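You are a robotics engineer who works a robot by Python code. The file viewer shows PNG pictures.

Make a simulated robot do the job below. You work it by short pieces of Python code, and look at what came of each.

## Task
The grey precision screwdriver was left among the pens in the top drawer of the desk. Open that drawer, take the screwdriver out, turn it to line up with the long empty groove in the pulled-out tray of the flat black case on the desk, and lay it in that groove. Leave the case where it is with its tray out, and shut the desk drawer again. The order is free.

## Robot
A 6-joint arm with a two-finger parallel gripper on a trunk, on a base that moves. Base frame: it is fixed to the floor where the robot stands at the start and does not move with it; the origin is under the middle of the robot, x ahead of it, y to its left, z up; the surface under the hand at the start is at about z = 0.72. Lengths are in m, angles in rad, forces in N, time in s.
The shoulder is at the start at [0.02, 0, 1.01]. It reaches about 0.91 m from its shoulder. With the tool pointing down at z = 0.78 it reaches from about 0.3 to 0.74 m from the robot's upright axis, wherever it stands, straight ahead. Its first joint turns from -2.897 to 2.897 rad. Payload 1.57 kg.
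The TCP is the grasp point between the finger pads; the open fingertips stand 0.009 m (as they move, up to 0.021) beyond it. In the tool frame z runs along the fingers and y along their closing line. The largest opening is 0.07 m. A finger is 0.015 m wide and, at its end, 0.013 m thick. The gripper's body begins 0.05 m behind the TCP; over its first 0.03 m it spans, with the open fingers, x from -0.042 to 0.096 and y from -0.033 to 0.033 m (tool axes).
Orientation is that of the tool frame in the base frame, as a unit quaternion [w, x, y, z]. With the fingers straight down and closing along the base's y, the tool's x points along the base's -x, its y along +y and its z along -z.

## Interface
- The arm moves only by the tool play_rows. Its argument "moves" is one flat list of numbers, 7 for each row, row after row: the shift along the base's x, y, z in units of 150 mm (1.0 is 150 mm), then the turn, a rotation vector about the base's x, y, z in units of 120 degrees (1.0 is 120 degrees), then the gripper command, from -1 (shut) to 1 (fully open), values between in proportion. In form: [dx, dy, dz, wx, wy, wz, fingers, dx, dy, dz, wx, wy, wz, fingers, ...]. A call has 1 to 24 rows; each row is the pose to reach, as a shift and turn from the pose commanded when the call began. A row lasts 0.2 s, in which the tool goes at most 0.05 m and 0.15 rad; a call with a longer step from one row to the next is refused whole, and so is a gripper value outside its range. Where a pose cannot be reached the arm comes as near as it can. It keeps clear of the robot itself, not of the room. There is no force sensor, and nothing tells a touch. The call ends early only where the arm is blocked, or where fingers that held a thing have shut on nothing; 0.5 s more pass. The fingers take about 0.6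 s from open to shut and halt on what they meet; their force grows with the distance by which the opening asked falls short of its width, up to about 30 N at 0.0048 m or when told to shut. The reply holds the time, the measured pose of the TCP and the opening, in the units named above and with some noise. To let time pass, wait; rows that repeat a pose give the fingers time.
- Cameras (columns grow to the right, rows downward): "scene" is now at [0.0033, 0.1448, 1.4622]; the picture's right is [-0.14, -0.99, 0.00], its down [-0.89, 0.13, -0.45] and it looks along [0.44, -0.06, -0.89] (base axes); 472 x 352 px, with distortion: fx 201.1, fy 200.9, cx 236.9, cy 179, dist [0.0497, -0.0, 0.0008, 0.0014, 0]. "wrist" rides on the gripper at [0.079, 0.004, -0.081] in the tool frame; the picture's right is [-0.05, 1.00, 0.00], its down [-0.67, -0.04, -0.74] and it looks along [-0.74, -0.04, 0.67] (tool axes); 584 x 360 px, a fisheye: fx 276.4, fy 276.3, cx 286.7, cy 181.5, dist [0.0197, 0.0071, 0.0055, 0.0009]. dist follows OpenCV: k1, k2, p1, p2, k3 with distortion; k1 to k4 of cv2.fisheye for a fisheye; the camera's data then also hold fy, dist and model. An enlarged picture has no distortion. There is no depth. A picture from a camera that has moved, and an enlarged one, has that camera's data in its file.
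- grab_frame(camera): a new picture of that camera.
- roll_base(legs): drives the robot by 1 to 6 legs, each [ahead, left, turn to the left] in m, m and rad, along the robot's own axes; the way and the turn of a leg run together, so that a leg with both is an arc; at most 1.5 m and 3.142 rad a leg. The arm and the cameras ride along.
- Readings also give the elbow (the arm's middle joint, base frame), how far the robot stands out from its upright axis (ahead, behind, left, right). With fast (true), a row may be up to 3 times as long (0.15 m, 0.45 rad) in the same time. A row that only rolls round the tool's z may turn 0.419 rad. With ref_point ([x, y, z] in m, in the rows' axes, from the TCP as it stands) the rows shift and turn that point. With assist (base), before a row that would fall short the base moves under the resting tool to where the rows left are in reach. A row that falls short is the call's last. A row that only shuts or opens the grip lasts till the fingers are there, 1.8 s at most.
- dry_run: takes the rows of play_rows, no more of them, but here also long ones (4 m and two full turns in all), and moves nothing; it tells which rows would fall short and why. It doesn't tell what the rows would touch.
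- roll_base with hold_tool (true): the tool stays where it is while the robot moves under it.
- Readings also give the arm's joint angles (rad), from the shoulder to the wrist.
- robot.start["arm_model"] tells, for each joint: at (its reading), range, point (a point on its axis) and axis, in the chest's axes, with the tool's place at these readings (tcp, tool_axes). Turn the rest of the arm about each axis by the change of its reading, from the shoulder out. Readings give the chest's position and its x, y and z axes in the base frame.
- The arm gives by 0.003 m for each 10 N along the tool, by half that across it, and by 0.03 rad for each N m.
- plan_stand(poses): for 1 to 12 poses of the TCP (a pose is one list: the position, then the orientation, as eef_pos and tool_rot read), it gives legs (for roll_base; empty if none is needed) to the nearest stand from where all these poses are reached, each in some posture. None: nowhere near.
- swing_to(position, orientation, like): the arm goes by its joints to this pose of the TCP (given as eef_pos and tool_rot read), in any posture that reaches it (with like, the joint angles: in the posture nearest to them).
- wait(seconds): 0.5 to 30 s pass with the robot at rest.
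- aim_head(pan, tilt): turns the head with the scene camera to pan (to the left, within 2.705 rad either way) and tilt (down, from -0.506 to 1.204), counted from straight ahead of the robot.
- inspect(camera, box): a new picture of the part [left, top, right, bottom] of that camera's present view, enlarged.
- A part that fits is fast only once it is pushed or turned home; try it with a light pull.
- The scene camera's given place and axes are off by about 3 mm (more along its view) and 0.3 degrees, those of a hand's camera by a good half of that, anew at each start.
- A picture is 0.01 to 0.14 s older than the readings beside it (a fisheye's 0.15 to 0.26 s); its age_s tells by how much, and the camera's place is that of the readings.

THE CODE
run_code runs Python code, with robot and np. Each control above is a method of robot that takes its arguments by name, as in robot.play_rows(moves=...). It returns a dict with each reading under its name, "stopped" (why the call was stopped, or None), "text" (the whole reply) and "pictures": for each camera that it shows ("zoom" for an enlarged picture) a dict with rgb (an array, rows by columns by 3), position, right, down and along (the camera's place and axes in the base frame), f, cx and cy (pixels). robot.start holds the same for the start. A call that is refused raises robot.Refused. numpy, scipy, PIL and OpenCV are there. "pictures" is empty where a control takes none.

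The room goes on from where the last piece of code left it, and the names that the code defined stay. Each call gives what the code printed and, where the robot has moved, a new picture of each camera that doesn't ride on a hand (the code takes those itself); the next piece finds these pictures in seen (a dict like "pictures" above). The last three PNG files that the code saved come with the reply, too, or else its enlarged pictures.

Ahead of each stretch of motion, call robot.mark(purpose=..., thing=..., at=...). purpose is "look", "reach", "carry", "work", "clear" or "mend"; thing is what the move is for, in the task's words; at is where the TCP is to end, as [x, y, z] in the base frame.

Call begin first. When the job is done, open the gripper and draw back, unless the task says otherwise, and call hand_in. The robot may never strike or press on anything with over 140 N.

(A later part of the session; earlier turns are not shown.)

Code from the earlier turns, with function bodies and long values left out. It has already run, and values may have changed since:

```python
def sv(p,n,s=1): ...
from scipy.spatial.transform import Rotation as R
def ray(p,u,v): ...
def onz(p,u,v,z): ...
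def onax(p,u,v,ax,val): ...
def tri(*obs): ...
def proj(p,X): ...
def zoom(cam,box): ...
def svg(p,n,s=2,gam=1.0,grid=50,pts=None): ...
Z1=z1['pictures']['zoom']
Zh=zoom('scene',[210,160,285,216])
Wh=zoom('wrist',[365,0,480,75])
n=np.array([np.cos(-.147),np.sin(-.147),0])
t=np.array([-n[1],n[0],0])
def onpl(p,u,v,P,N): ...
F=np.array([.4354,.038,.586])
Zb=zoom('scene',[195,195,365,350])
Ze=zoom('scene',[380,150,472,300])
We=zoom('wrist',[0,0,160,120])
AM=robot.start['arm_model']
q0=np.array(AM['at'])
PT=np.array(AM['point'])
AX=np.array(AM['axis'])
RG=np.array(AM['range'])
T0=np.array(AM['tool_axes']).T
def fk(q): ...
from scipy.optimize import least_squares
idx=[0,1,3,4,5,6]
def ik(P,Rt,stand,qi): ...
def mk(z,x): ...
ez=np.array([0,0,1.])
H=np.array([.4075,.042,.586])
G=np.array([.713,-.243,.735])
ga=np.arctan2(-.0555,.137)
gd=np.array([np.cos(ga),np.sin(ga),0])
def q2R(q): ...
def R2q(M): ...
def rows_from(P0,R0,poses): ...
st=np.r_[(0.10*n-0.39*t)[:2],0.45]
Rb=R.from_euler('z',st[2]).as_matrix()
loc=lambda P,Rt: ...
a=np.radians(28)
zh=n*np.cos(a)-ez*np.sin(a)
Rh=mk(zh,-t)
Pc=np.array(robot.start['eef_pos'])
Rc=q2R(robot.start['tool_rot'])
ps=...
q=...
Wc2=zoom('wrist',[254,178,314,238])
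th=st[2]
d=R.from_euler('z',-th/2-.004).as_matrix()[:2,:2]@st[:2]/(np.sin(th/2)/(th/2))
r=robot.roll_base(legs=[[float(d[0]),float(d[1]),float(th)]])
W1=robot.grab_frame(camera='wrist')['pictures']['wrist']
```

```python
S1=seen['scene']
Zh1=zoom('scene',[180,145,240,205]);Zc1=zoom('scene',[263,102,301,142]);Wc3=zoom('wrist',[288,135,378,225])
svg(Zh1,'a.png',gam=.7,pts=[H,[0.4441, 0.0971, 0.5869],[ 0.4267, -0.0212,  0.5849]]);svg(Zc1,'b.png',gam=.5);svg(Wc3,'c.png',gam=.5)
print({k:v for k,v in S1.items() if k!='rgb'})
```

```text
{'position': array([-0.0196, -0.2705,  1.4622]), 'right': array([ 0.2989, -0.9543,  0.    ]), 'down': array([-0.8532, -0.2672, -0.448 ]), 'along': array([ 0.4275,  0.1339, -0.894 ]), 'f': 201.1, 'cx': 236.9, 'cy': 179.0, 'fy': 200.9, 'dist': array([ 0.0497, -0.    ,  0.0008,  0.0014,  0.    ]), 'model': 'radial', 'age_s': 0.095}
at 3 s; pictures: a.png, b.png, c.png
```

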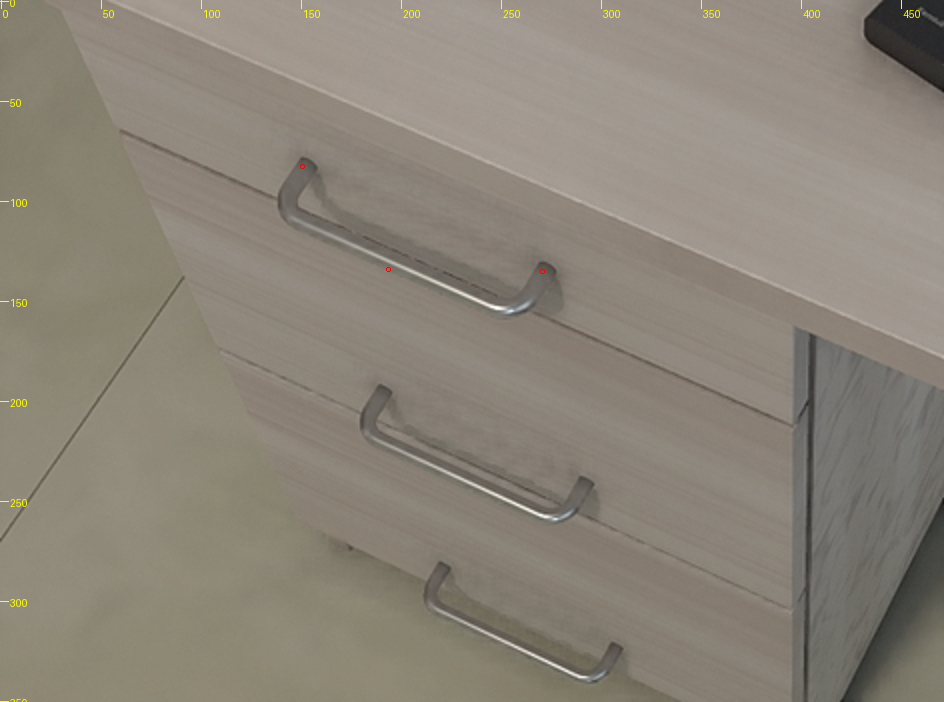

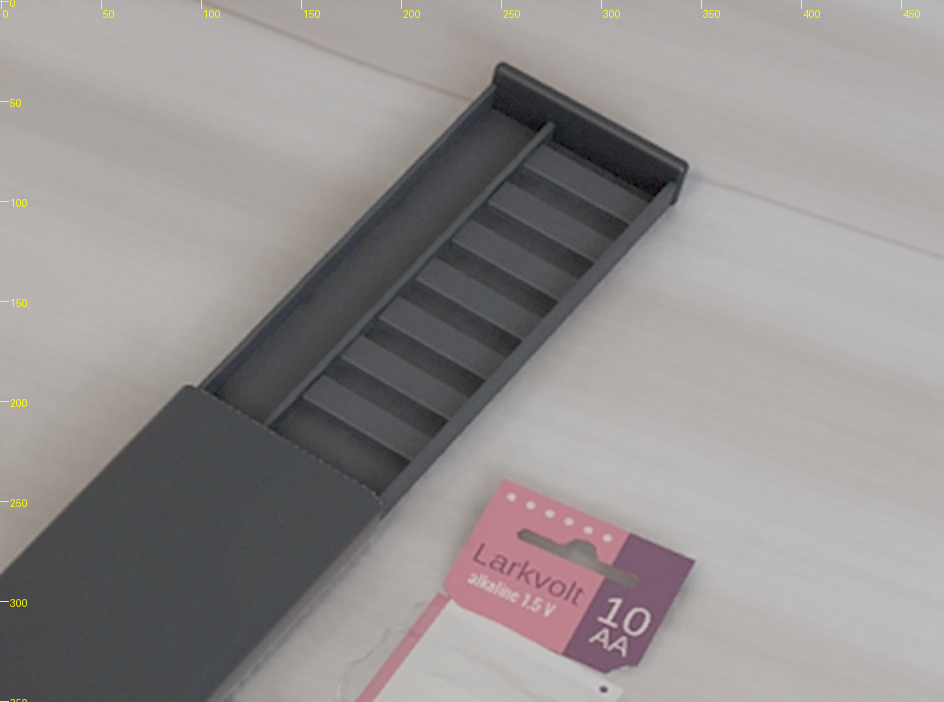

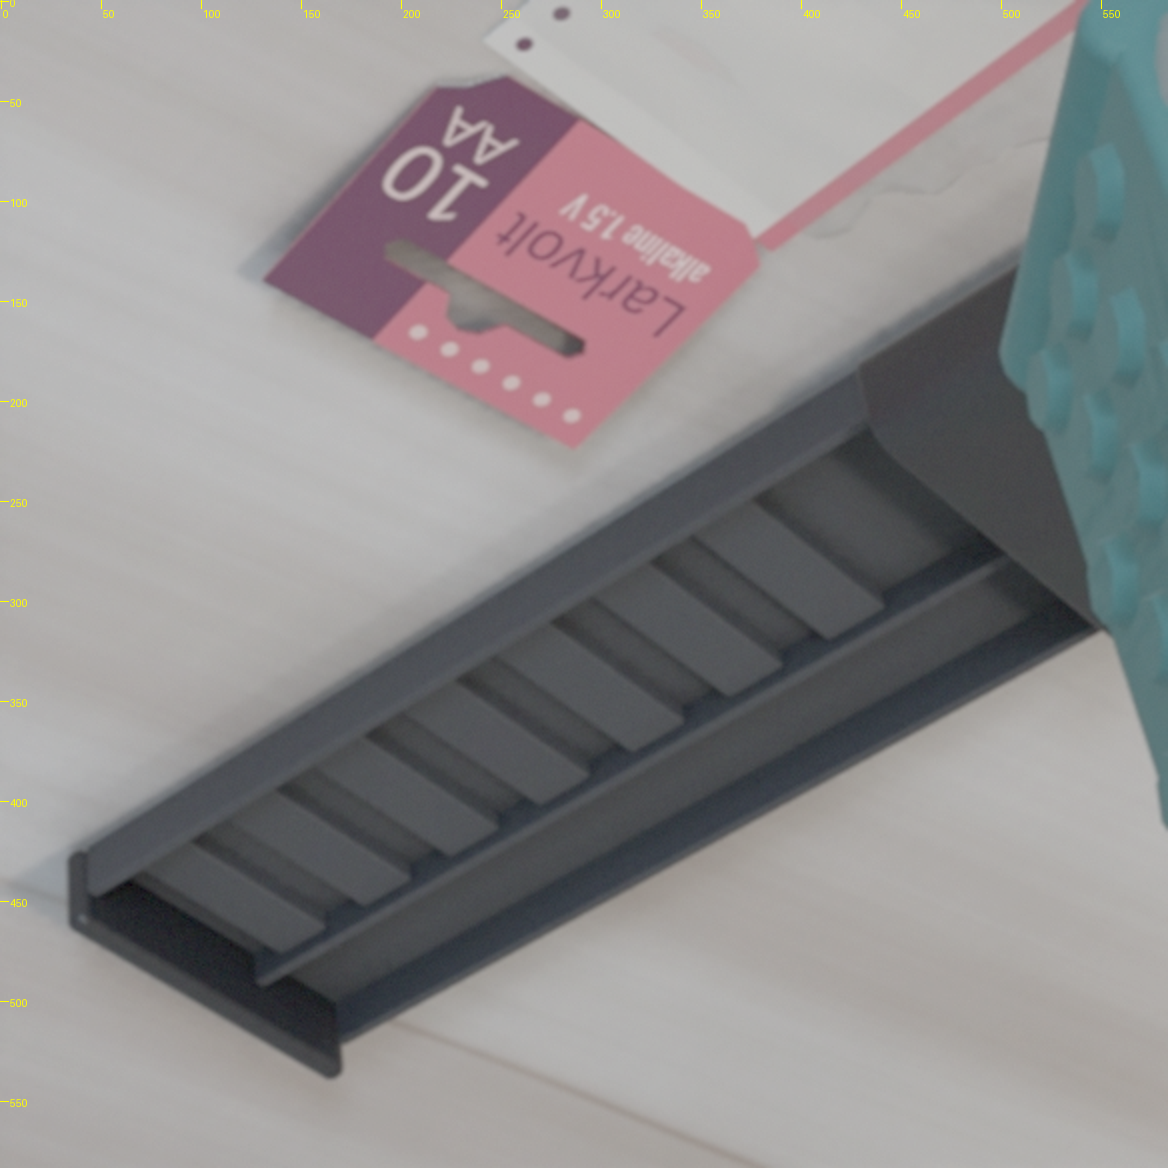

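```python
from scipy.spatial.transform import Slerp
from scipy.special import comb
Pc=np.array(r['eef_pos']);Rc=q2R(r['tool_rot']);gc=1.0
gw=lambda w_:w_/0.07*2-1
def bez(ctrl,N=400):
    C=np.array(ctrl);k=len(C)-1;u=np.linspace(0,1,N)[:,None]
    return sum(comb(k,i)*u**i*(1-u)**(k-i)*C[i] for i in range(k+1))
def prof(N,ra=.2,rd=.3):
    u=(np.arange(1000)+.5)/1000
    v=np.minimum(1,np.minimum(u/ra if ra else 1,(1-u)/rd if rd else 1));s=np.r_[0,np.cumsum(v)];s/=s[-1]
    return np.interp(np.arange(1,N+1)/N,np.linspace(0,1,1001),s)
def path(ctrl,R1,g1,N,rs=(0,1),gs=(0,1),ra=.2,rd=.3,curve=None):
    B=bez([Pc]+list(ctrl)) if curve is None else curve
    L=np.r_[0,np.cumsum(np.linalg.norm(np.diff(B,axis=0),axis=1))];L=L/max(L[-1],1e-9)
    sl=Slerp([0,1],R.from_matrix([Rc,R1]));out=[]
    for s in prof(N,ra,rd):
        P=np.array([np.interp(s,L,B[:,i]) for i in range(3)])
        a=np.clip((s-rs[0])/(rs[1]-rs[0]),0,1);b=np.clip((s-gs[0])/(gs[1]-gs[0]),0,1)
        out.append((P,sl(a).as_matrix(),gc+(g1-gc)*b))
    return out
def chk(ps):
    P,Rm=Pc,Rc;a=b=0
    for p,rm,g in ps:
        a=max(a,np.linalg.norm(p-P));b=max(b,R.from_matrix(rm@Rm.T).magnitude());P,Rm=p,rm
    return round(a,4),round(b,4)
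def go(ps):
    global Pc,Rc,gc,last
    last=robot.play_rows(moves=rows_from(Pc,Rc,ps))
    if last['stopped'] is None: Pc,Rc,gc=ps[-1]
    else: Pc=np.array(last['eef_pos']);Rc=q2R(last['tool_rot']);gc=ps[-1][2]
    print(last['text']);print('aim',Pc,'err',np.array(last['eef_pos'])-Pc,R.from_matrix(q2R(last['tool_rot'])@Rc.T).as_rotvec())
    return last
def wr(): return robot.grab_frame(camera='wrist')['pictures']['wrist']
print(tri((Zh,149.5,111),(Wh,375,415),(Zh1,153.5,81)),tri((Zh,303,113),(Wh,154,391),(Zh1,273,134)))
H=np.array([.409,.042,.586])
Pp=H-zh*.06
ps=path([np.array([.33,-.15,.93]),H-n*.13+ez*.14,Pp],Rh,gw(.036),22,rs=(0,.9),gs=(.3,.9))
print(chk(ps));print(np.array([[p@n,p@t,p[2]] for p,_,_ in ps]))
dr=robot.dry_run(moves=rows_from(Pc,Rc,ps))['text'];print(dr)
if dr.startswith('every'):
    robot.mark(purpose='reach',thing='top drawer handle',at=[float(x) for x in H])
    go(ps);W2=wr();svg(W2,'a.png',gam=.7,pts=[H,[0.4441, 0.0971, 0.5869],[ 0.4267, -0.0212,  0.5849]])
```

```text
(array([0.4449, 0.0965, 0.5868]), [0.0019, 0.0031, 0.0019]) (array([ 0.4273, -0.0216,  0.5848]), [0.0017, 0.0027, 0.0014])
(np.float64(0.0423), 0.0959)
[[ 0.4995 -0.3962  0.9796]
 [ 0.4931 -0.3835  0.9773]
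 [ 0.4824 -0.3624  0.973 ]
 [ 0.4677 -0.333   0.9661]
 [ 0.4499 -0.2969  0.956 ]
 [ 0.4322 -0.2604  0.944 ]
 [ 0.4152 -0.2243  0.9302]
 [ 0.3988 -0.1887  0.9145]
 [ 0.3831 -0.1535  0.897 ]
 [ 0.3684 -0.119   0.8775]
 [ 0.3549 -0.0852  0.8561]
 [ 0.3426 -0.0524  0.8325]
 [ 0.332  -0.0206  0.8067]
 [ 0.3234  0.0097  0.7785]
 [ 0.3177  0.038   0.7477]
 [ 0.3158  0.0629  0.7151]
 [ 0.3182  0.081   0.685 ]
 [ 0.324   0.0924  0.6593]
 [ 0.3315  0.0985  0.6391]
 [ 0.3387  0.1009  0.625 ]
 [ 0.3437  0.1014  0.6168]
 [ 0.3455  0.1015  0.6142]]
every row is in reach
time_s: 8.5
eef_pos: [0.355, 0.0498, 0.615]
tool_rot: [0.334, -0.561, 0.649, -0.39]
width: 0.0365
joint angles: [-0.853, 1.365, 0.0, 1.536, -1.56, 1.065, 1.295]
elbow: [0.154, -0.0438, 1.0469]
joints allow a turn about the tool's z of: [1.571, -4.189]
robot x, y, heading: [0.0372, -0.3996, 0.441]
stands out: [0.509, 0.372, 0.433, 0.328]
chest position: [0.039, -0.3982, 1.0095]
chest axes: [[0.9023, 0.4311, -0.0012], [-0.4311, 0.9023, -0.0025], [0.0001, 0.0027, 1.0]]
head pan, tilt: [-0.141, 1.105]
aim [0.3566 0.0498 0.6142] err [-0.0016  0.      0.0008] [-0.0035  0.004  -0.0006]
at 9 s; pictures: scene, a.png
```

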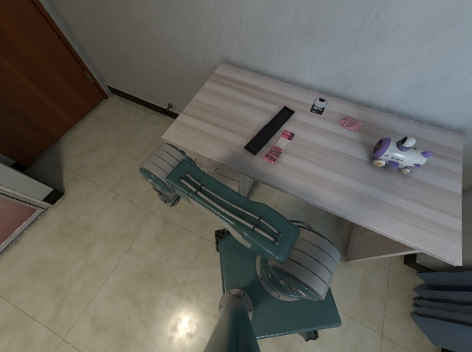

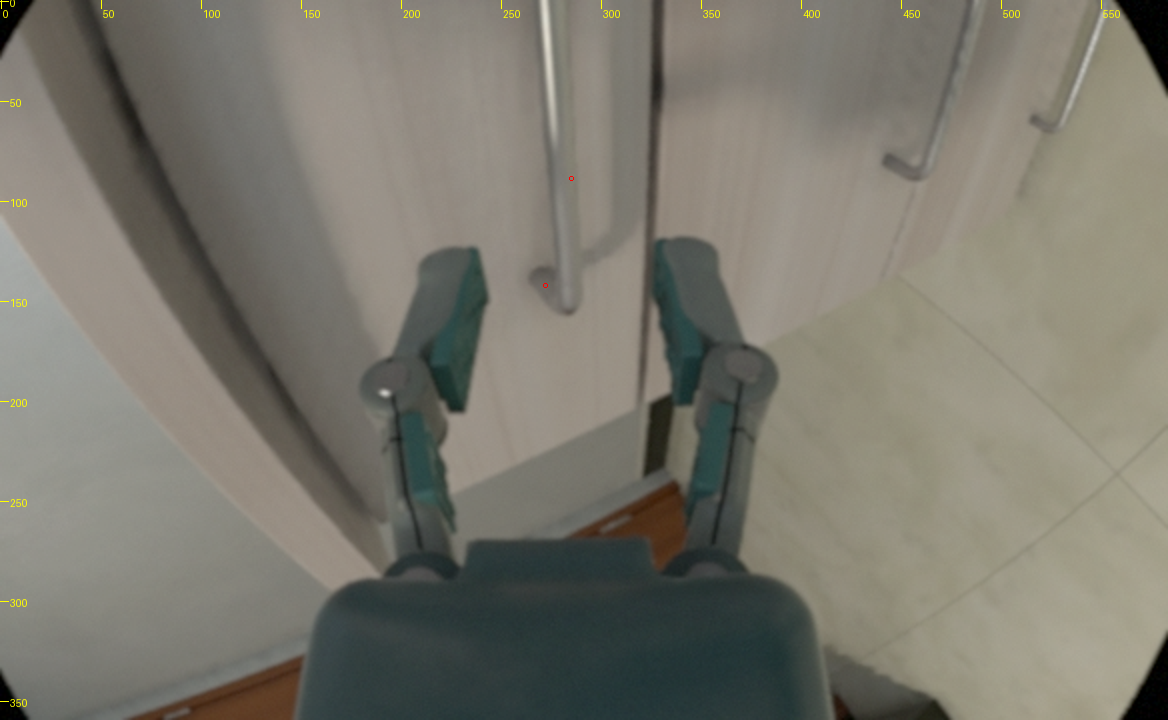

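```python
print(tri((Zh,149.5,111),(Wh,375,415),(Zh1,153.5,81),(W2,271,138.5)))
print(tri((Wh,375,415),(W2,271,138.5)))
def plane(p,a,b):
    o,d1=ray(p,*a);_,d2=ray(p,*b);N=np.cross(d1,d2);N/=np.linalg.norm(N);return N,N@o
pl=[plane(W2,(277,5),(282,135)),plane(Wh,(210,335),(385,355)),plane(Zh,(170,143),(285,144.5)),plane(Zh1,(155,113),(245,151))]
for sel in ([0,1],[0,2],[0,3]):
    A=np.array([pl[i][0] for i in sel]+[t]);b=np.array([pl[i][1] for i in sel]+[H@t]);X=np.linalg.lstsq(A,b,rcond=None)[0];print(X,X@n)
Pm=np.array(last['eef_pos']);Rm=q2R(last['tool_rot'])
for u,v in [(238,124),(329,120)]:
    X=onpl(W2,u,v,Pm+Rm[:,0]*.0075,Rm[:,0]);print('tip',Rm.T@(X-Pm))
for u,v in [(243,148),(327,146)]:
    X=onpl(W2,u,v,Pm-Rm[:,0]*.0075,Rm[:,0]);print('tip far',Rm.T@(X-Pm))
```

```text
(array([0.4451, 0.096 , 0.5869]), [0.002, 0.0035, 0.0014, 0.0017])
(array([0.4409, 0.0929, 0.5891]), [0.0015, 0.0015])
[0.4051 0.0426 0.5913] 0.3944448623866022
[0.409  0.042  0.5894] 0.3984735819605717
[0.4104 0.0418 0.5887] 0.399840864730202
tip [ 0.0075 -0.0209  0.0175]
tip [0.0075 0.0196 0.0175]
tip far [-0.0075 -0.0211  0.0183]
tip far [-0.0075  0.0194  0.0172]
at 9 s; pictures: none, as the robot has not moved
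```

```python
H=np.array([.408,.042,.590])
Pg=H-zh*.008+np.array([.001,0,-.0005])
go(path([Pg],Rh,gw(.028),5,ra=.3,rd=.5)+[(Pg,Rh,-1)])
W3=wr();svg(W3,'a.png',gam=.7)
```

```text
time_s: 10.4
eef_pos: [0.3999, 0.0442, 0.593]
tool_rot: [0.331, -0.562, 0.65, -0.39]
width: 0.0086
joint angles: [-0.761, 1.433, 0.0, 1.449, -1.637, 1.038, 1.271]
elbow: [0.1865, -0.0564, 1.0232]
joints allow a turn about the tool's z of: [1.745, -4.189]
robot x, y, heading: [0.0371, -0.3995, 0.441]
stands out: [0.543, 0.372, 0.408, 0.328]
chest position: [0.0391, -0.3978, 1.0095]
chest axes: [[0.9023, 0.4312, -0.0016], [-0.4312, 0.9023, -0.0027], [0.0003, 0.0031, 1.0]]
head pan, tilt: [-0.141, 1.105]
aim [0.402  0.043  0.5933] err [-0.0021  0.0012 -0.0003] [-0.0068  0.0093 -0.0028]
at 10 s; pictures: scene, a.png
```

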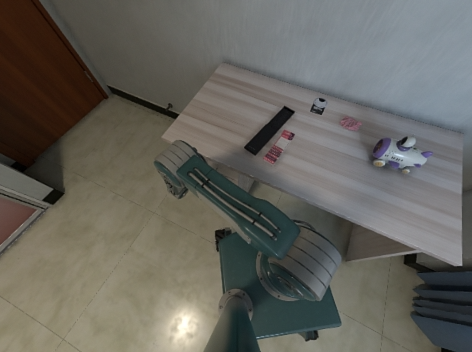

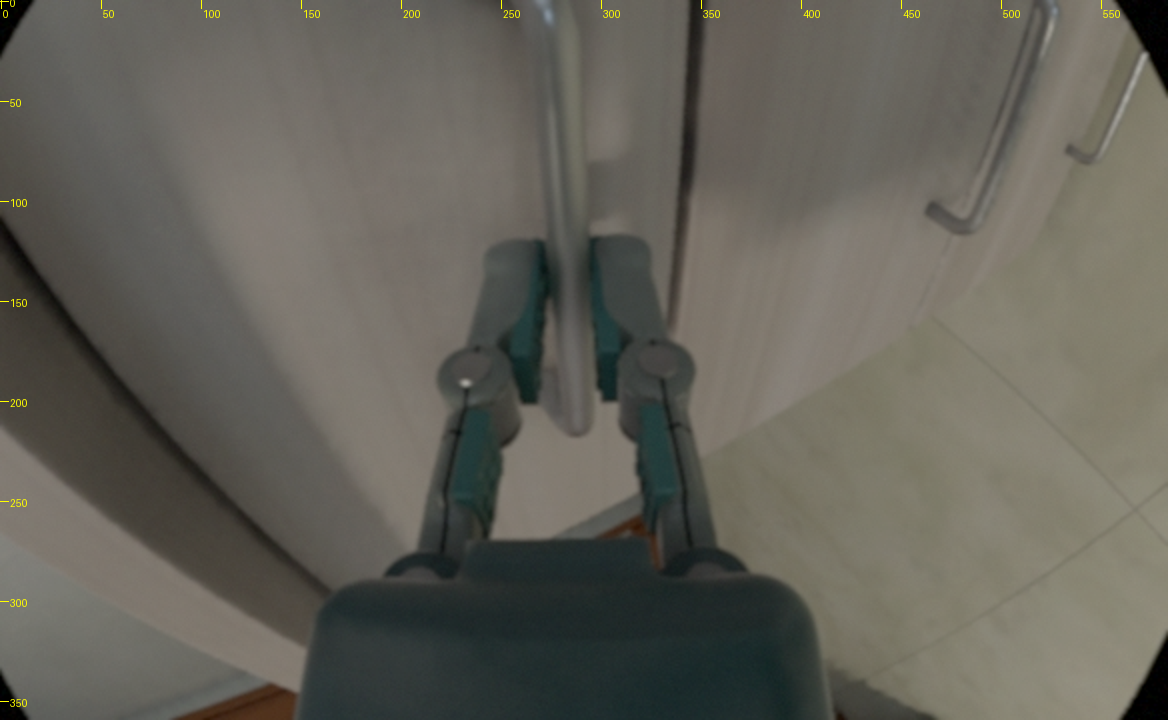

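```python
Po=Pg-n*.25
robot.mark(purpose='work',thing='top drawer',at=[float(x) for x in Po])
go(path([Po],Rh,-1,14,ra=.35,rd=.4))
W4=wr();svg(W4,'a.png',gam=.7)
Zo=zoom('scene',[140,130,260,240]);svg(Zo,'b.png',gam=.7)
```

```text
time_s: 13.5
eef_pos: [0.1523, 0.0798, 0.5922]
tool_rot: [0.332, -0.56, 0.651, -0.391]
width: 0.0086
joint angles: [-1.265, 1.445, 0.0, 1.408, -1.145, 1.18, 1.267]
elbow: [0.0059, -0.0323, 1.0186]
joints allow a turn about the tool's z of: [1.745, -4.189]
robot x, y, heading: [0.0371, -0.3996, 0.441]
stands out: [0.361, 0.373, 0.548, 0.328]
chest position: [0.0384, -0.3991, 1.0085]
chest axes: [[0.9023, 0.4311, -0.001], [-0.4311, 0.9023, -0.0036], [-0.0006, 0.0037, 1.0]]
head pan, tilt: [-0.141, 1.105]
aim [0.1547 0.0797 0.5933] err [-0.0024  0.0001 -0.0011] [-0.0048  0.006  -0.0064]
at 14 s; pictures: scene, a.png, b.png
```

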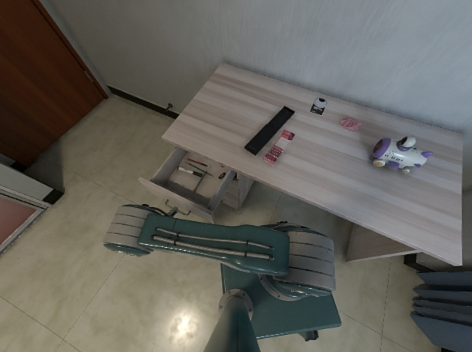

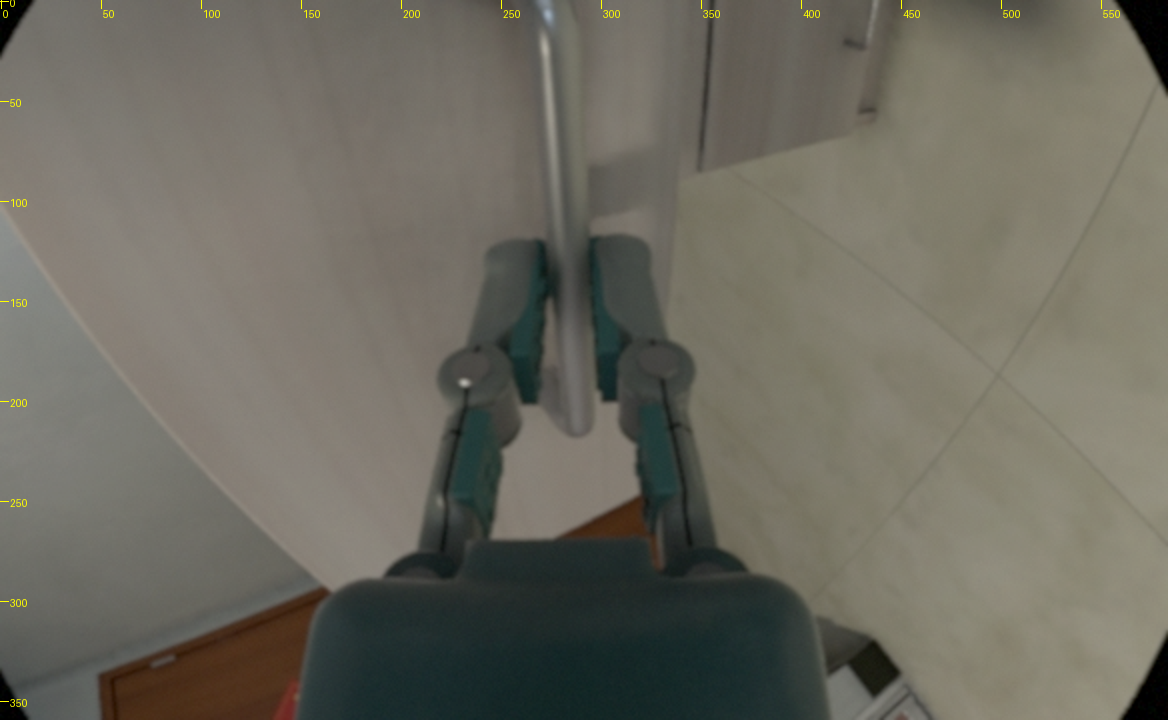

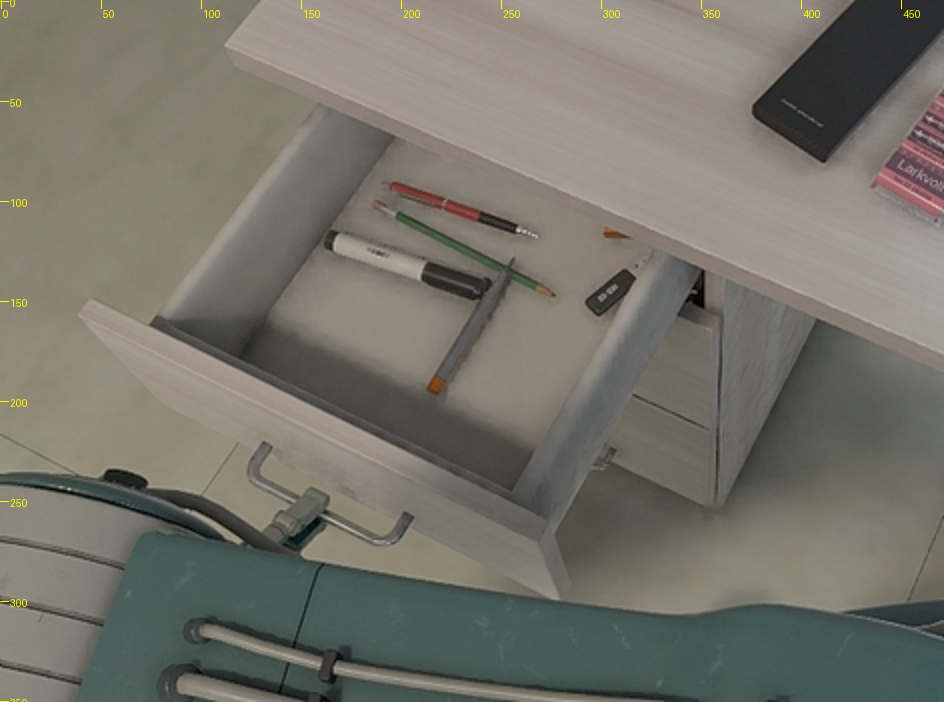

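```python
Zs=zoom('scene',[180,163,220,197]);svg(Zs,'a.png',gam=.7)
Zs2=zoom('scene',[205,152,240,184]);svg(Zs2,'b.png',gam=.7)
nt=lambda X:np.array([X@n,X@t,X[2]])
Fo=F-n*.25
print('front top',nt(onpl(Zo,39,158,Fo,n)),nt(onpl(Zo,269,271,Fo,n)),'bottom',nt(onpl(Zo,280,300,Fo,n)))
for z in [.55,.56,.57]:
    print(z,'cap',nt(onz(Zo,216,196,z)),'tip',nt(onz(Zo,257,129,z)),'floor L',nt(onz(Zo,197,69,z)),nt(onz(Zo,121,177,z)))
```

```text
front top [0.1751 0.2548 0.7203] [ 0.1751 -0.0815  0.713 ] bottom [ 0.1751 -0.0809  0.5731]
0.55 cap [0.2774 0.0895 0.55  ] tip [0.4073 0.0911 0.55  ] floor L [0.4642 0.2403 0.55  ] [0.2404 0.239  0.55  ]
0.56 cap [0.2746 0.0856 0.56  ] tip [0.403  0.0872 0.56  ] floor L [0.4593 0.2347 0.56  ] [0.238  0.2335 0.56  ]
0.57 cap [0.2717 0.0817 0.57  ] tip [0.3988 0.0833 0.57  ] floor L [0.4544 0.2292 0.57  ] [0.2356 0.228  0.57  ]
at 14 s; pictures: a.png, b.png
```

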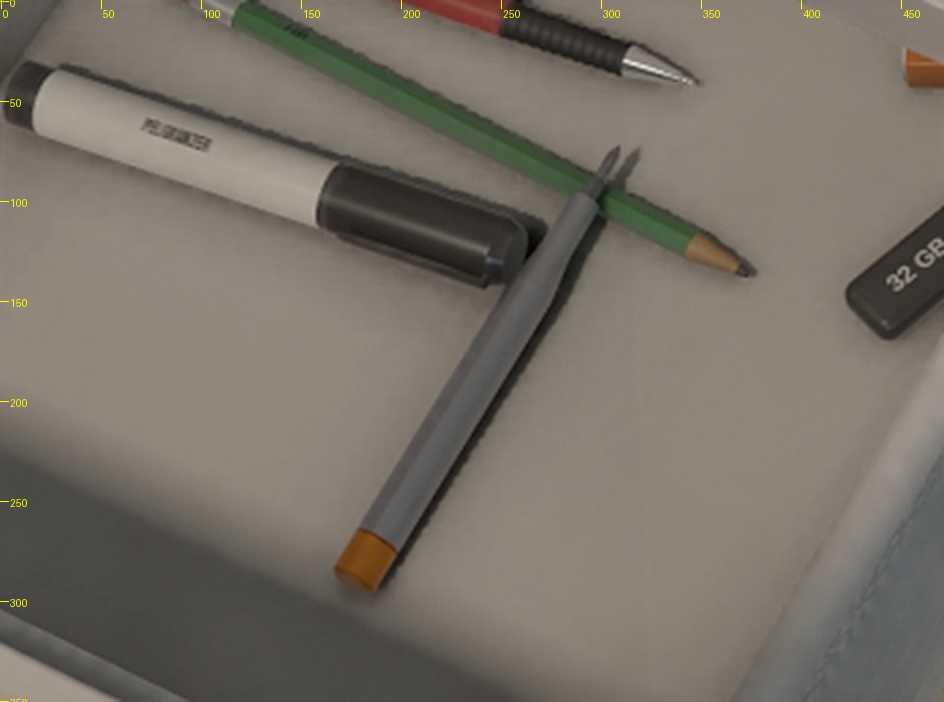

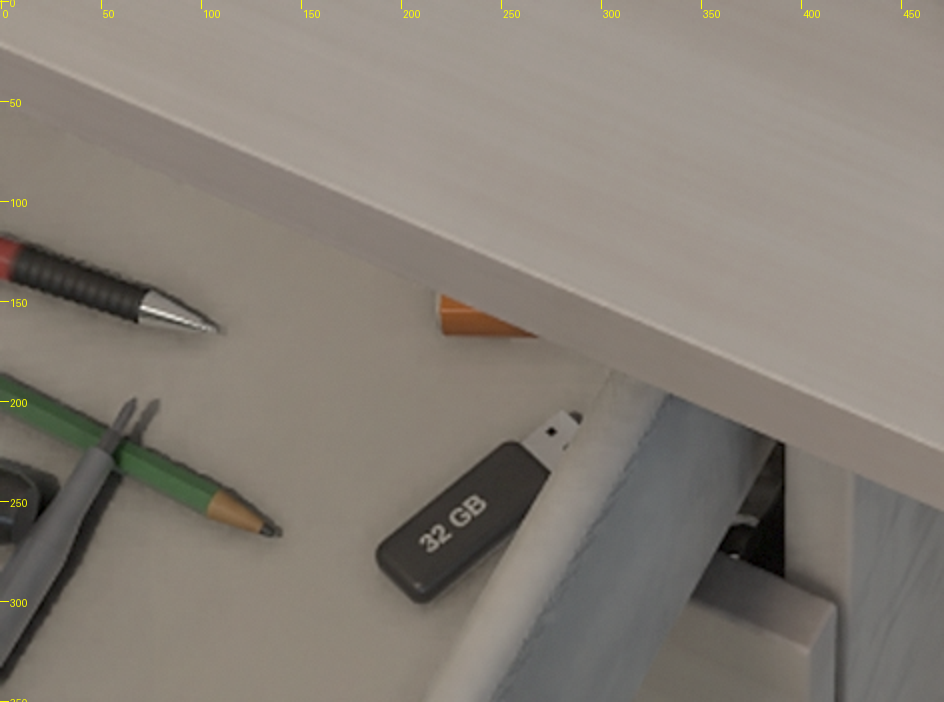

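```python
Zf=zoom('scene',[158,185,222,230]);Pm=np.array(last['eef_pos'])
svg(Zf,'a.png',gam=.7,pts=[H-n*.25,np.array([0.4441, 0.0971, 0.59])-n*.25,np.array([ 0.4267, -0.0212,  0.59])-n*.25,Pm])
print({k:v for k,v in Zf.items() if k!='rgb'})
Zg=zoom('scene',[132,140,196,196]);svg(Zg,'b.png',gam=.7)
svg(Z1,'c.png',gam=.7)
```

```text
{'position': array([-0.0217, -0.2653,  1.4616]), 'right': array([ 0.2989, -0.9543,  0.0037]), 'down': array([-0.8526, -0.2688, -0.4482]), 'along': array([ 0.4287,  0.1308, -0.8939]), 'f': 1492.9, 'cx': 582.2, 'cy': -35.4, 'age_s': 0.098}
at 14 s; pictures: a.png, b.png, c.png
```

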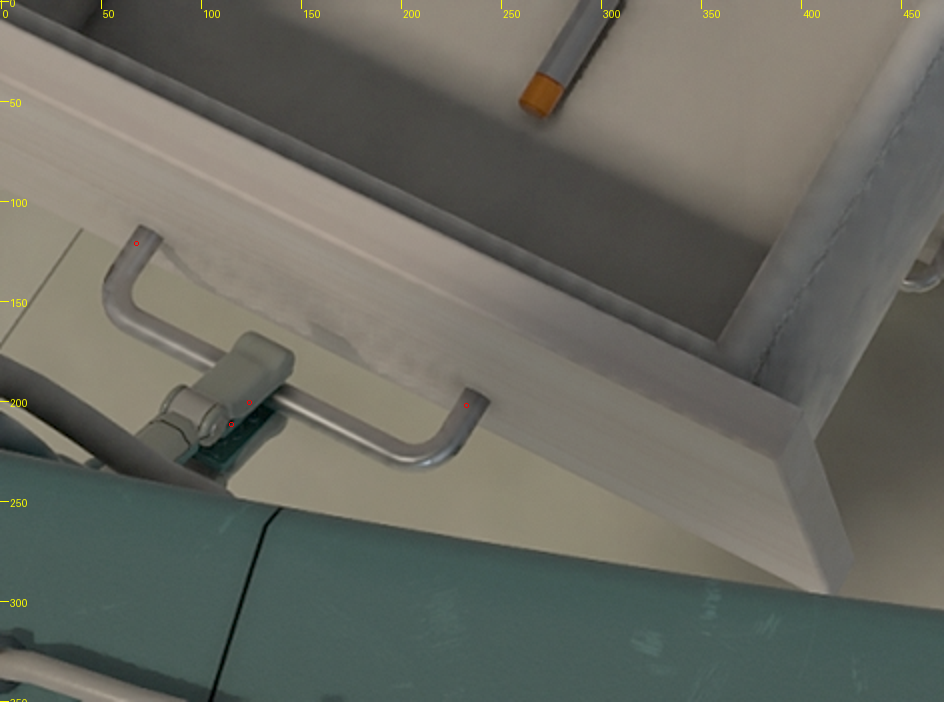

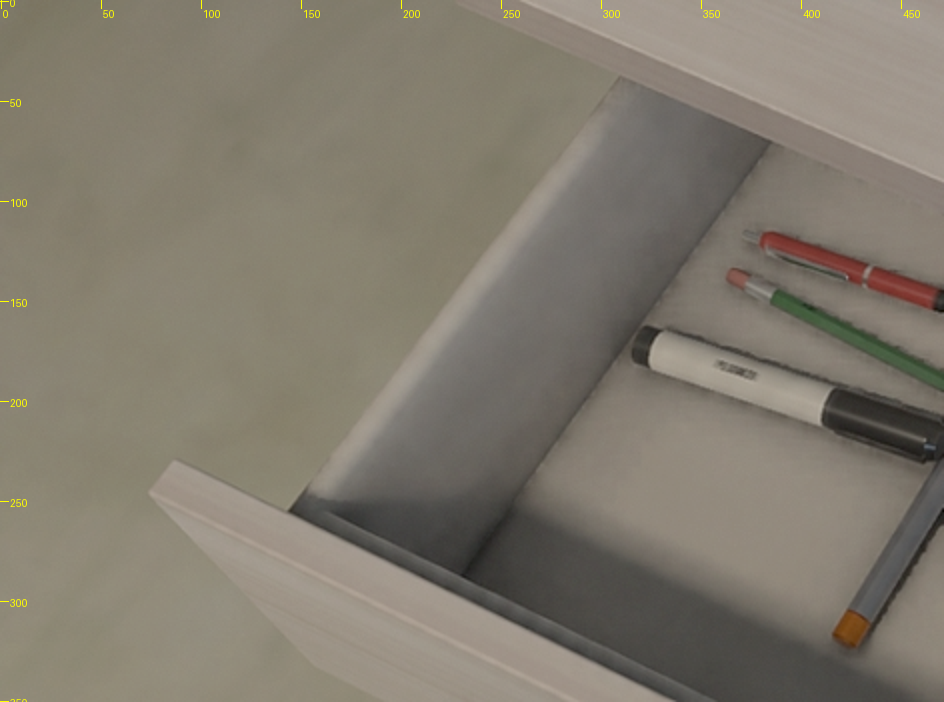

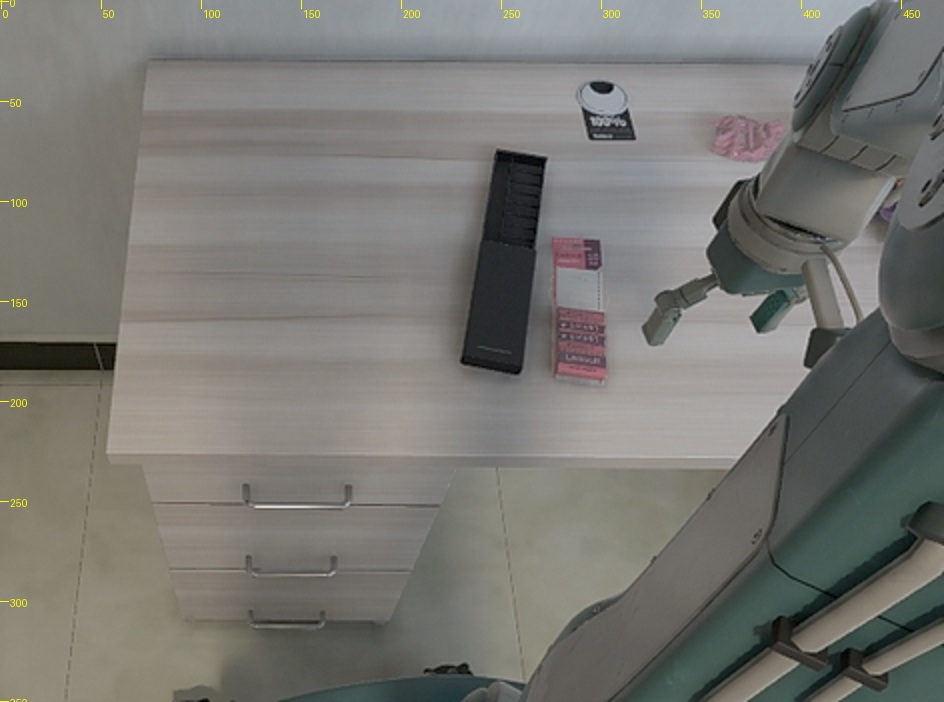

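```python
Po=Pg-n*.285
robot.mark(purpose='work',thing='top drawer',at=[float(x) for x in Po])
go(path([Po],Rh,-1,5,ra=.4,rd=.5))
Zs3=zoom('scene',[177,168,217,202]);svg(Zs3,'a.png',gam=.7)
Zo3=zoom('scene',[135,135,255,245]);svg(Zo3,'b.png',gam=.7)
Zc2=zoom('scene',[263,102,301,142])
```

```text
time_s: 14.8
eef_pos: [0.1181, 0.085, 0.5913]
tool_rot: [0.331, -0.56, 0.651, -0.392]
width: 0.0086
joint angles: [-1.33, 1.457, 0.0, 1.363, -1.073, 1.211, 1.244]
elbow: [-0.019, -0.0367, 1.0099]
joints allow a turn about the tool's z of: [1.745, -4.189]
robot x, y, heading: [0.0372, -0.3996, 0.441]
stands out: [0.361, 0.373, 0.568, 0.328]
chest position: [0.0383, -0.399, 1.0085]
chest axes: [[0.9023, 0.4311, -0.0009], [-0.4311, 0.9023, -0.0038], [-0.0008, 0.0038, 1.0]]
head pan, tilt: [-0.141, 1.105]
aim [0.1201 0.0848 0.5933] err [-0.002   0.0002 -0.002 ] [-0.0072  0.0062 -0.0079]
at 15 s; pictures: scene, a.png, b.png
```

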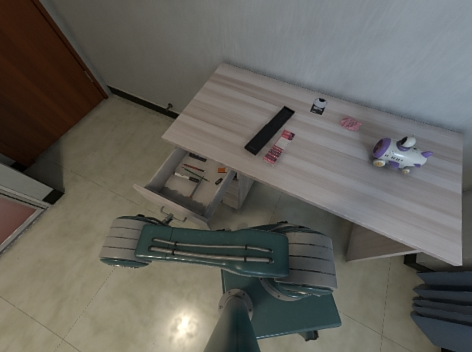

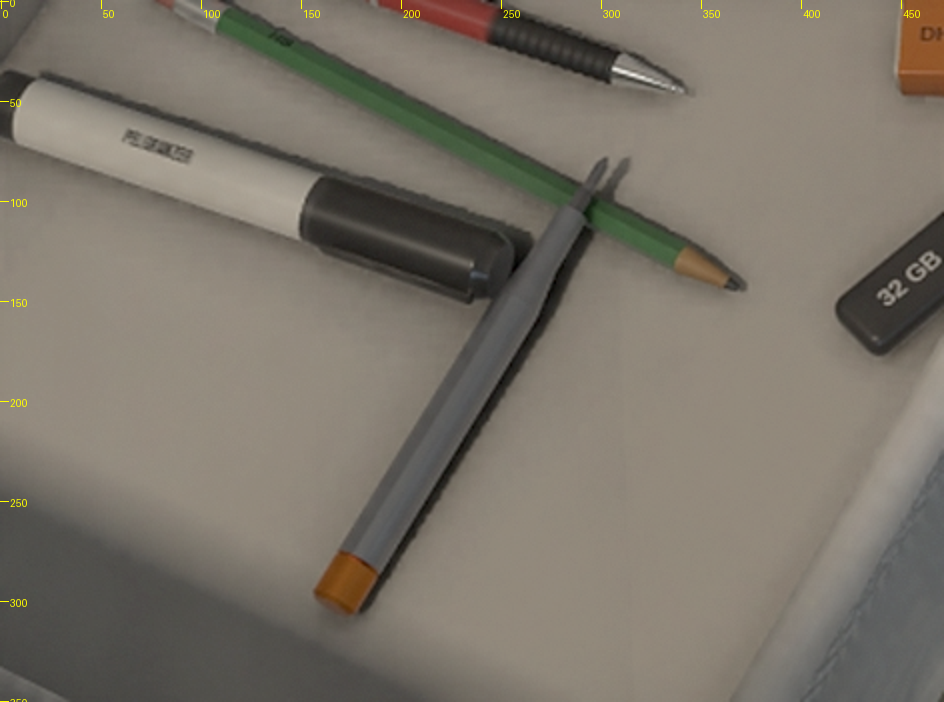

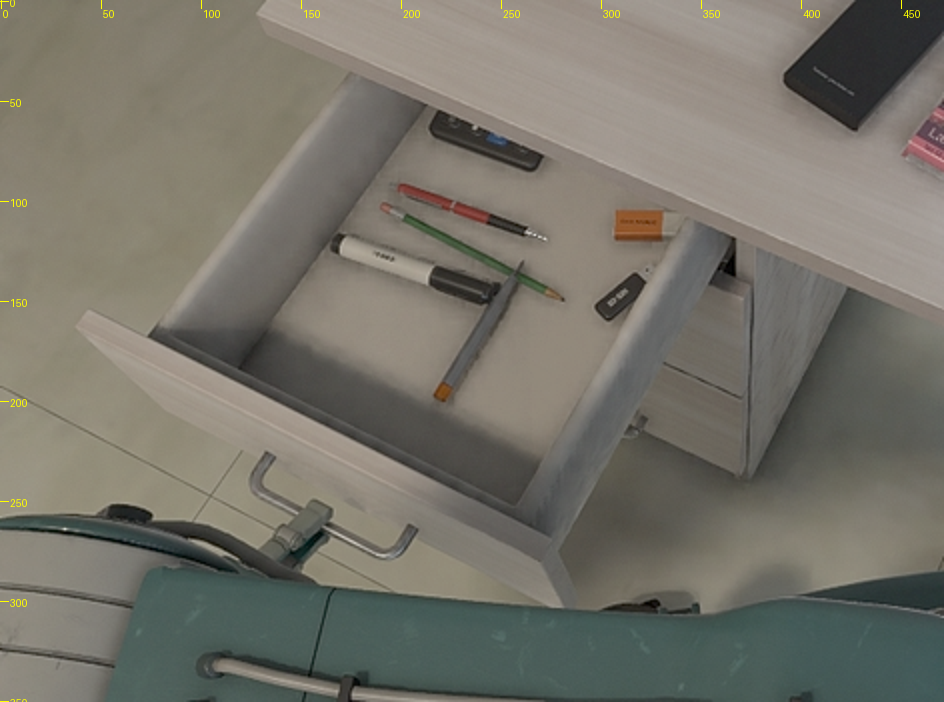

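```python
N3=lambda a,b,z:a*n+b*t+z*ez
for z in [.56,.565]:
    print(z,'cap',nt(onz(Zs3,168,301,z)),'tip',nt(onz(Zs3,303,78,z+.005)))
Rd=mk(-ez,-n)
Ph=N3(.29,.086,.70)
gs_=gc;gc=gw(.03)
ps=[(Pc,Rc,gc)]+path([N3(.02,.10,.63),N3(.05,.095,.80),N3(.27,.086,.79),Ph],Rd,gw(.03),23,rs=(.1,.97),ra=.15,rd=.2)
gc=gs_
print(chk(ps))
for p,rm,g in ps: print(nt(p).round(3),nt(p+rm[:,2]*.02).round(3),nt(p+rm@np.array([.096,0,-.05])).round(3))
print(robot.dry_run(moves=rows_from(Pc,Rc,ps))['text'])
q=np.array(last['joint angles']);stn=(0.0385,-.399,.4457)
for p,rm,g in ps:
    q,e,pts=ik(p,rm,stn,q);print(q.round(2),round(e,4))
```

```text
0.56 cap [0.2408 0.0857 0.56  ] tip [0.3677 0.0861 0.565 ]
0.565 cap [0.2396 0.0838 0.565 ] tip [0.3658 0.0841 0.57  ]
(np.float64(0.02), 0.1114)
[0.106 0.101 0.593] [0.124 0.101 0.584] [0.062 0.005 0.617]
[0.104 0.101 0.594] [0.121 0.101 0.585] [0.06  0.005 0.618]
[0.096 0.101 0.599] [0.114 0.101 0.589] [0.052 0.005 0.622]
[0.085 0.101 0.608] [0.103 0.101 0.598] [0.041 0.005 0.631]
[0.074 0.1   0.624] [0.091 0.1   0.614] [0.027 0.005 0.646]
[0.067 0.1   0.642] [0.084 0.098 0.632] [0.014 0.008 0.663]
[0.066 0.099 0.662] [0.083 0.097 0.651] [0.006 0.011 0.681]
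[0.071 0.098 0.682] [0.086 0.095 0.669] [0.004 0.014 0.699]
[0.079 0.097 0.7  ] [0.094 0.093 0.686] [0.007 0.018 0.717]
[0.092 0.096 0.716] [0.105 0.092 0.701] [0.013 0.023 0.733]
[0.106 0.094 0.729] [0.119 0.09  0.714] [0.023 0.028 0.747]
[0.123 0.093 0.74 ] [0.134 0.089 0.724] [0.035 0.033 0.758]
[0.141 0.092 0.748] [0.151 0.088 0.731] [0.05  0.038 0.768]
[0.16  0.091 0.754] [0.169 0.087 0.736] [0.066 0.044 0.776]
[0.18  0.09  0.757] [0.188 0.086 0.739] [0.083 0.05  0.782]
[0.2   0.089 0.757] [0.206 0.086 0.739] [0.101 0.056 0.785]
[0.22  0.089 0.755] [0.225 0.085 0.736] [0.12  0.062 0.787]
[0.239 0.088 0.75 ] [0.243 0.085 0.73 ] [0.139 0.068 0.785]
[0.257 0.087 0.741] [0.26  0.085 0.721] [0.158 0.074 0.781]
[0.273 0.086 0.73 ] [0.274 0.085 0.71 ] [0.174 0.08  0.774]
[0.282 0.086 0.718] [0.283 0.086 0.698] [0.185 0.084 0.766]
[0.287 0.086 0.708] [0.287 0.086 0.688] [0.191 0.086 0.758]
[0.289 0.086 0.702] [0.289 0.086 0.682] [0.193 0.086 0.752]
[0.29  0.086 0.7  ] [0.29  0.086 0.68 ] [0.194 0.086 0.75 ]
every row is in reach
[-1.33  1.46  0.    1.37 -1.09  1.21  1.26] 0.0
[-1.33  1.46  0.    1.37 -1.08  1.21  1.25] 0.0
[-1.35  1.45  0.    1.37 -1.07  1.22  1.25] 0.0
[-1.37  1.43  0.    1.37 -1.05  1.23  1.24] 0.0
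[-1.38  1.39  0.    1.39 -1.    1.23  1.25] 0.0
[-1.38  1.33  0.    1.42 -0.93  1.22  1.28] 0.0
[-1.36  1.26  0.    1.46 -0.87  1.2   1.31] 0.0
[-1.34  1.19  0.    1.51 -0.81  1.17  1.35] 0.0
[-1.3   1.13  0.    1.56 -0.77  1.13  1.38] 0.0
[-1.26  1.06  0.    1.6  -0.72  1.09  1.41] 0.0
[-1.21  1.01  0.    1.65 -0.68  1.04  1.43] 0.0
[-1.16  0.96  0.    1.68 -0.65  0.99  1.45] 0.0
[-1.1   0.91  0.    1.72 -0.61  0.94  1.46] 0.0
[-1.05  0.88  0.    1.75 -0.57  0.88  1.46] 0.0
[-0.98  0.85  0.    1.77 -0.52  0.82  1.46] 0.0
[-0.92  0.83  0.    1.79 -0.47  0.77  1.45] 0.0
[-0.85  0.82  0.    1.8  -0.41  0.71  1.43] 0.0
[-0.79  0.82  0.    1.8  -0.34  0.64  1.4 ] 0.0
[-0.73  0.83  0.    1.81 -0.25  0.58  1.36] 0.0
[-0.68  0.86  0.    1.8  -0.15  0.52  1.3 ] 0.0
[-0.64  0.88  0.    1.8  -0.06  0.48  1.25] 0.0
[-0.62  0.9   0.    1.79  0.    0.45  1.21] 0.0
[-0.61  0.92  0.    1.79  0.    0.44  1.21] 0.0
[-0.61  0.92  0.    1.78  0.    0.44  1.2 ] 0.0
at 15 s; pictures: scene
```

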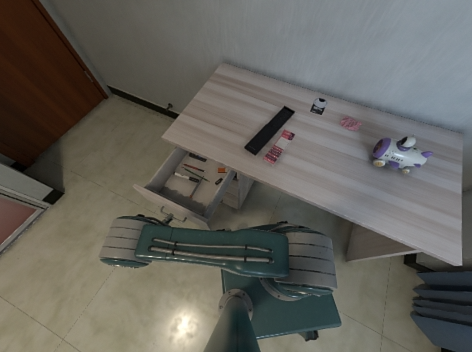

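```python
Hopen=Pc.copy()
gs_=gc;gc=gw(.03)
ps=[(Pc,Rc,gc)]+path([N3(.02,.10,.63),N3(.05,.095,.80),N3(.27,.086,.79),Ph],Rd,gw(.03),19,rs=(.1,.97),ra=.15,rd=.2)
gc=gs_
print(chk(ps))
robot.mark(purpose='reach',thing='grey precision screwdriver',at=[float(x) for x in N3(.29,.086,.58)])
go(ps);L5=last
W5=wr();svg(W5,'a.png',gam=.7,pts=[N3(.2408,.0857,.56),N3(.3677,.0861,.565)])
W5z=zoom('wrist',[200,0,370,160]);svg(W5z,'b.png',gam=.7)
```

```text
(np.float64(0.0242), 0.1349)
time_s: 19.6
eef_pos: [0.2974, 0.0433, 0.7022]
tool_rot: [0.0, 0.073, 0.997, 0.002]
width: 0.0295
joint angles: [-0.621, 0.908, 0.0, 1.794, 0.009, 0.433, 1.204]
elbow: [0.2066, -0.1213, 1.2033]
joints allow a turn about the tool's z of: [1.745, -4.189]
robot x, y, heading: [0.0372, -0.3996, 0.441]
stands out: [0.484, 0.372, 0.364, 0.328]
chest position: [0.0398, -0.3989, 1.0083]
chest axes: [[0.9023, 0.4311, -0.0013], [-0.4311, 0.9023, -0.002], [0.0003, 0.0024, 1.0]]
head pan, tilt: [-0.141, 1.105]
aim [0.2995 0.0426 0.7   ] err [-0.0021  0.0007  0.0022] [ 0.004  -0.0003  0.0008]
at 20 s; pictures: scene, a.png, b.png
```

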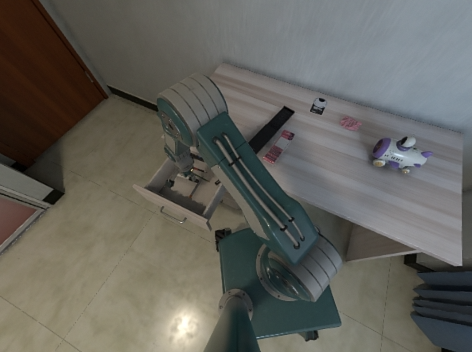

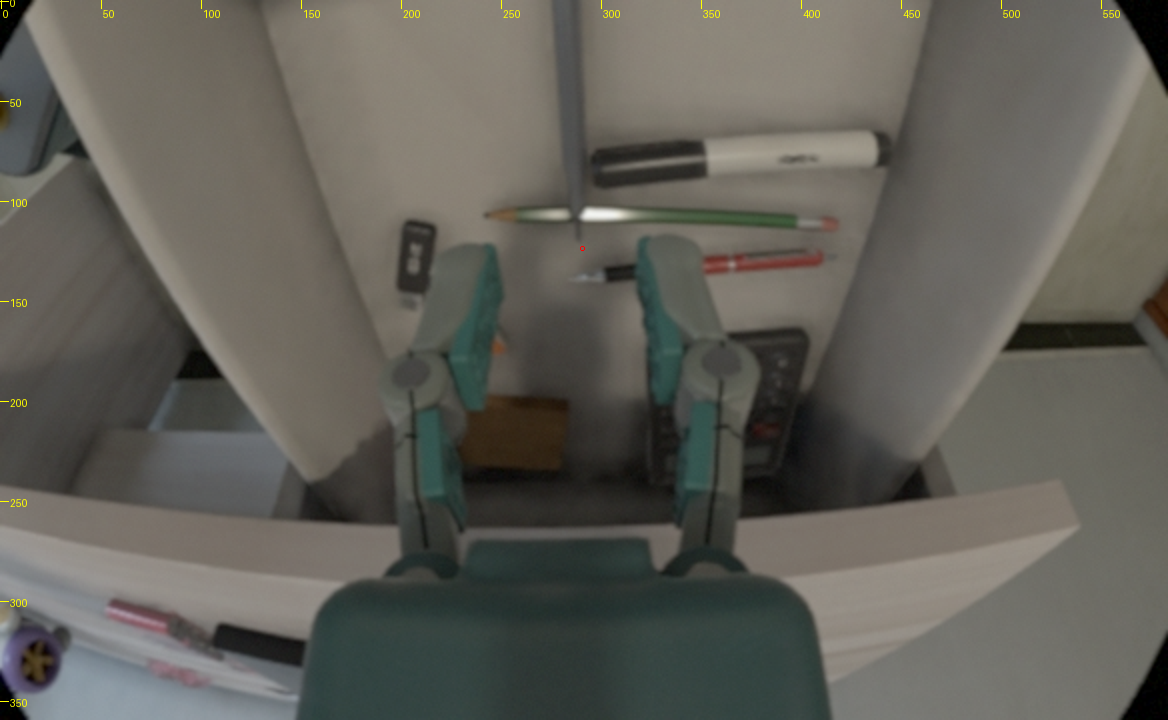

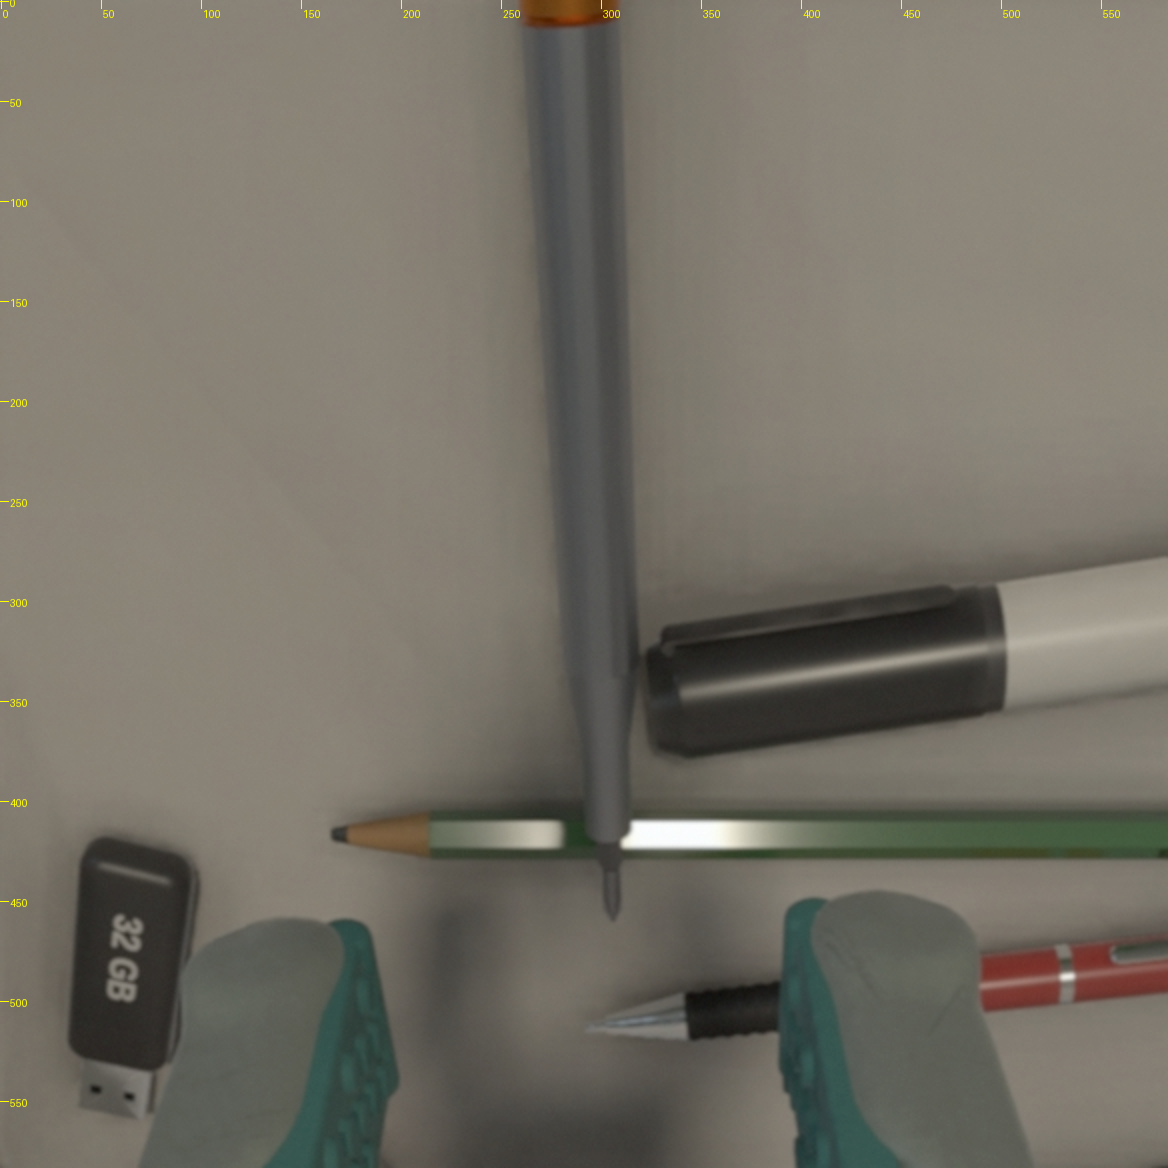

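```python
def T(name,*o):
    X,e=tri(*o);print(name,nt(X),e);return X
T('tip',(Zs3,302.5,78),(W5z,306,460))
T('pencil tip',(Zs3,373,144.5),(W5z,165,417))
T('pen tip',(Zs3,345.5,46.5),(W5z,291,514))
T('cap edge top',(Zs3,178,277.5),(W5z,284,12.5))
Pm=np.array(last['eef_pos']);Rm=q2R(last['tool_rot'])
Z5=zoom('scene',[165,155,215,205]);svg(Z5,'a.png',gam=.7,pts=[Pm+Rm@np.array([sx*.0075,sy*.0165,.019]) for sx in(1,-1) for sy in (1,-1)])
W5y=zoom('wrist',[170,0,390,40]);svg(W5y,'b.png',gam=.7)
```

```text
tip [0.3666 0.0855 0.5642] [0.0015, 0.0015]
pencil tip [0.3527 0.0398 0.5568] [0.0016, 0.0016]
pen tip [0.3947 0.0785 0.5568] [0.0009, 0.0009]
cap edge top [0.2483 0.0849 0.5681] [0.0024, 0.0024]
at 20 s; pictures: a.png, b.png
```

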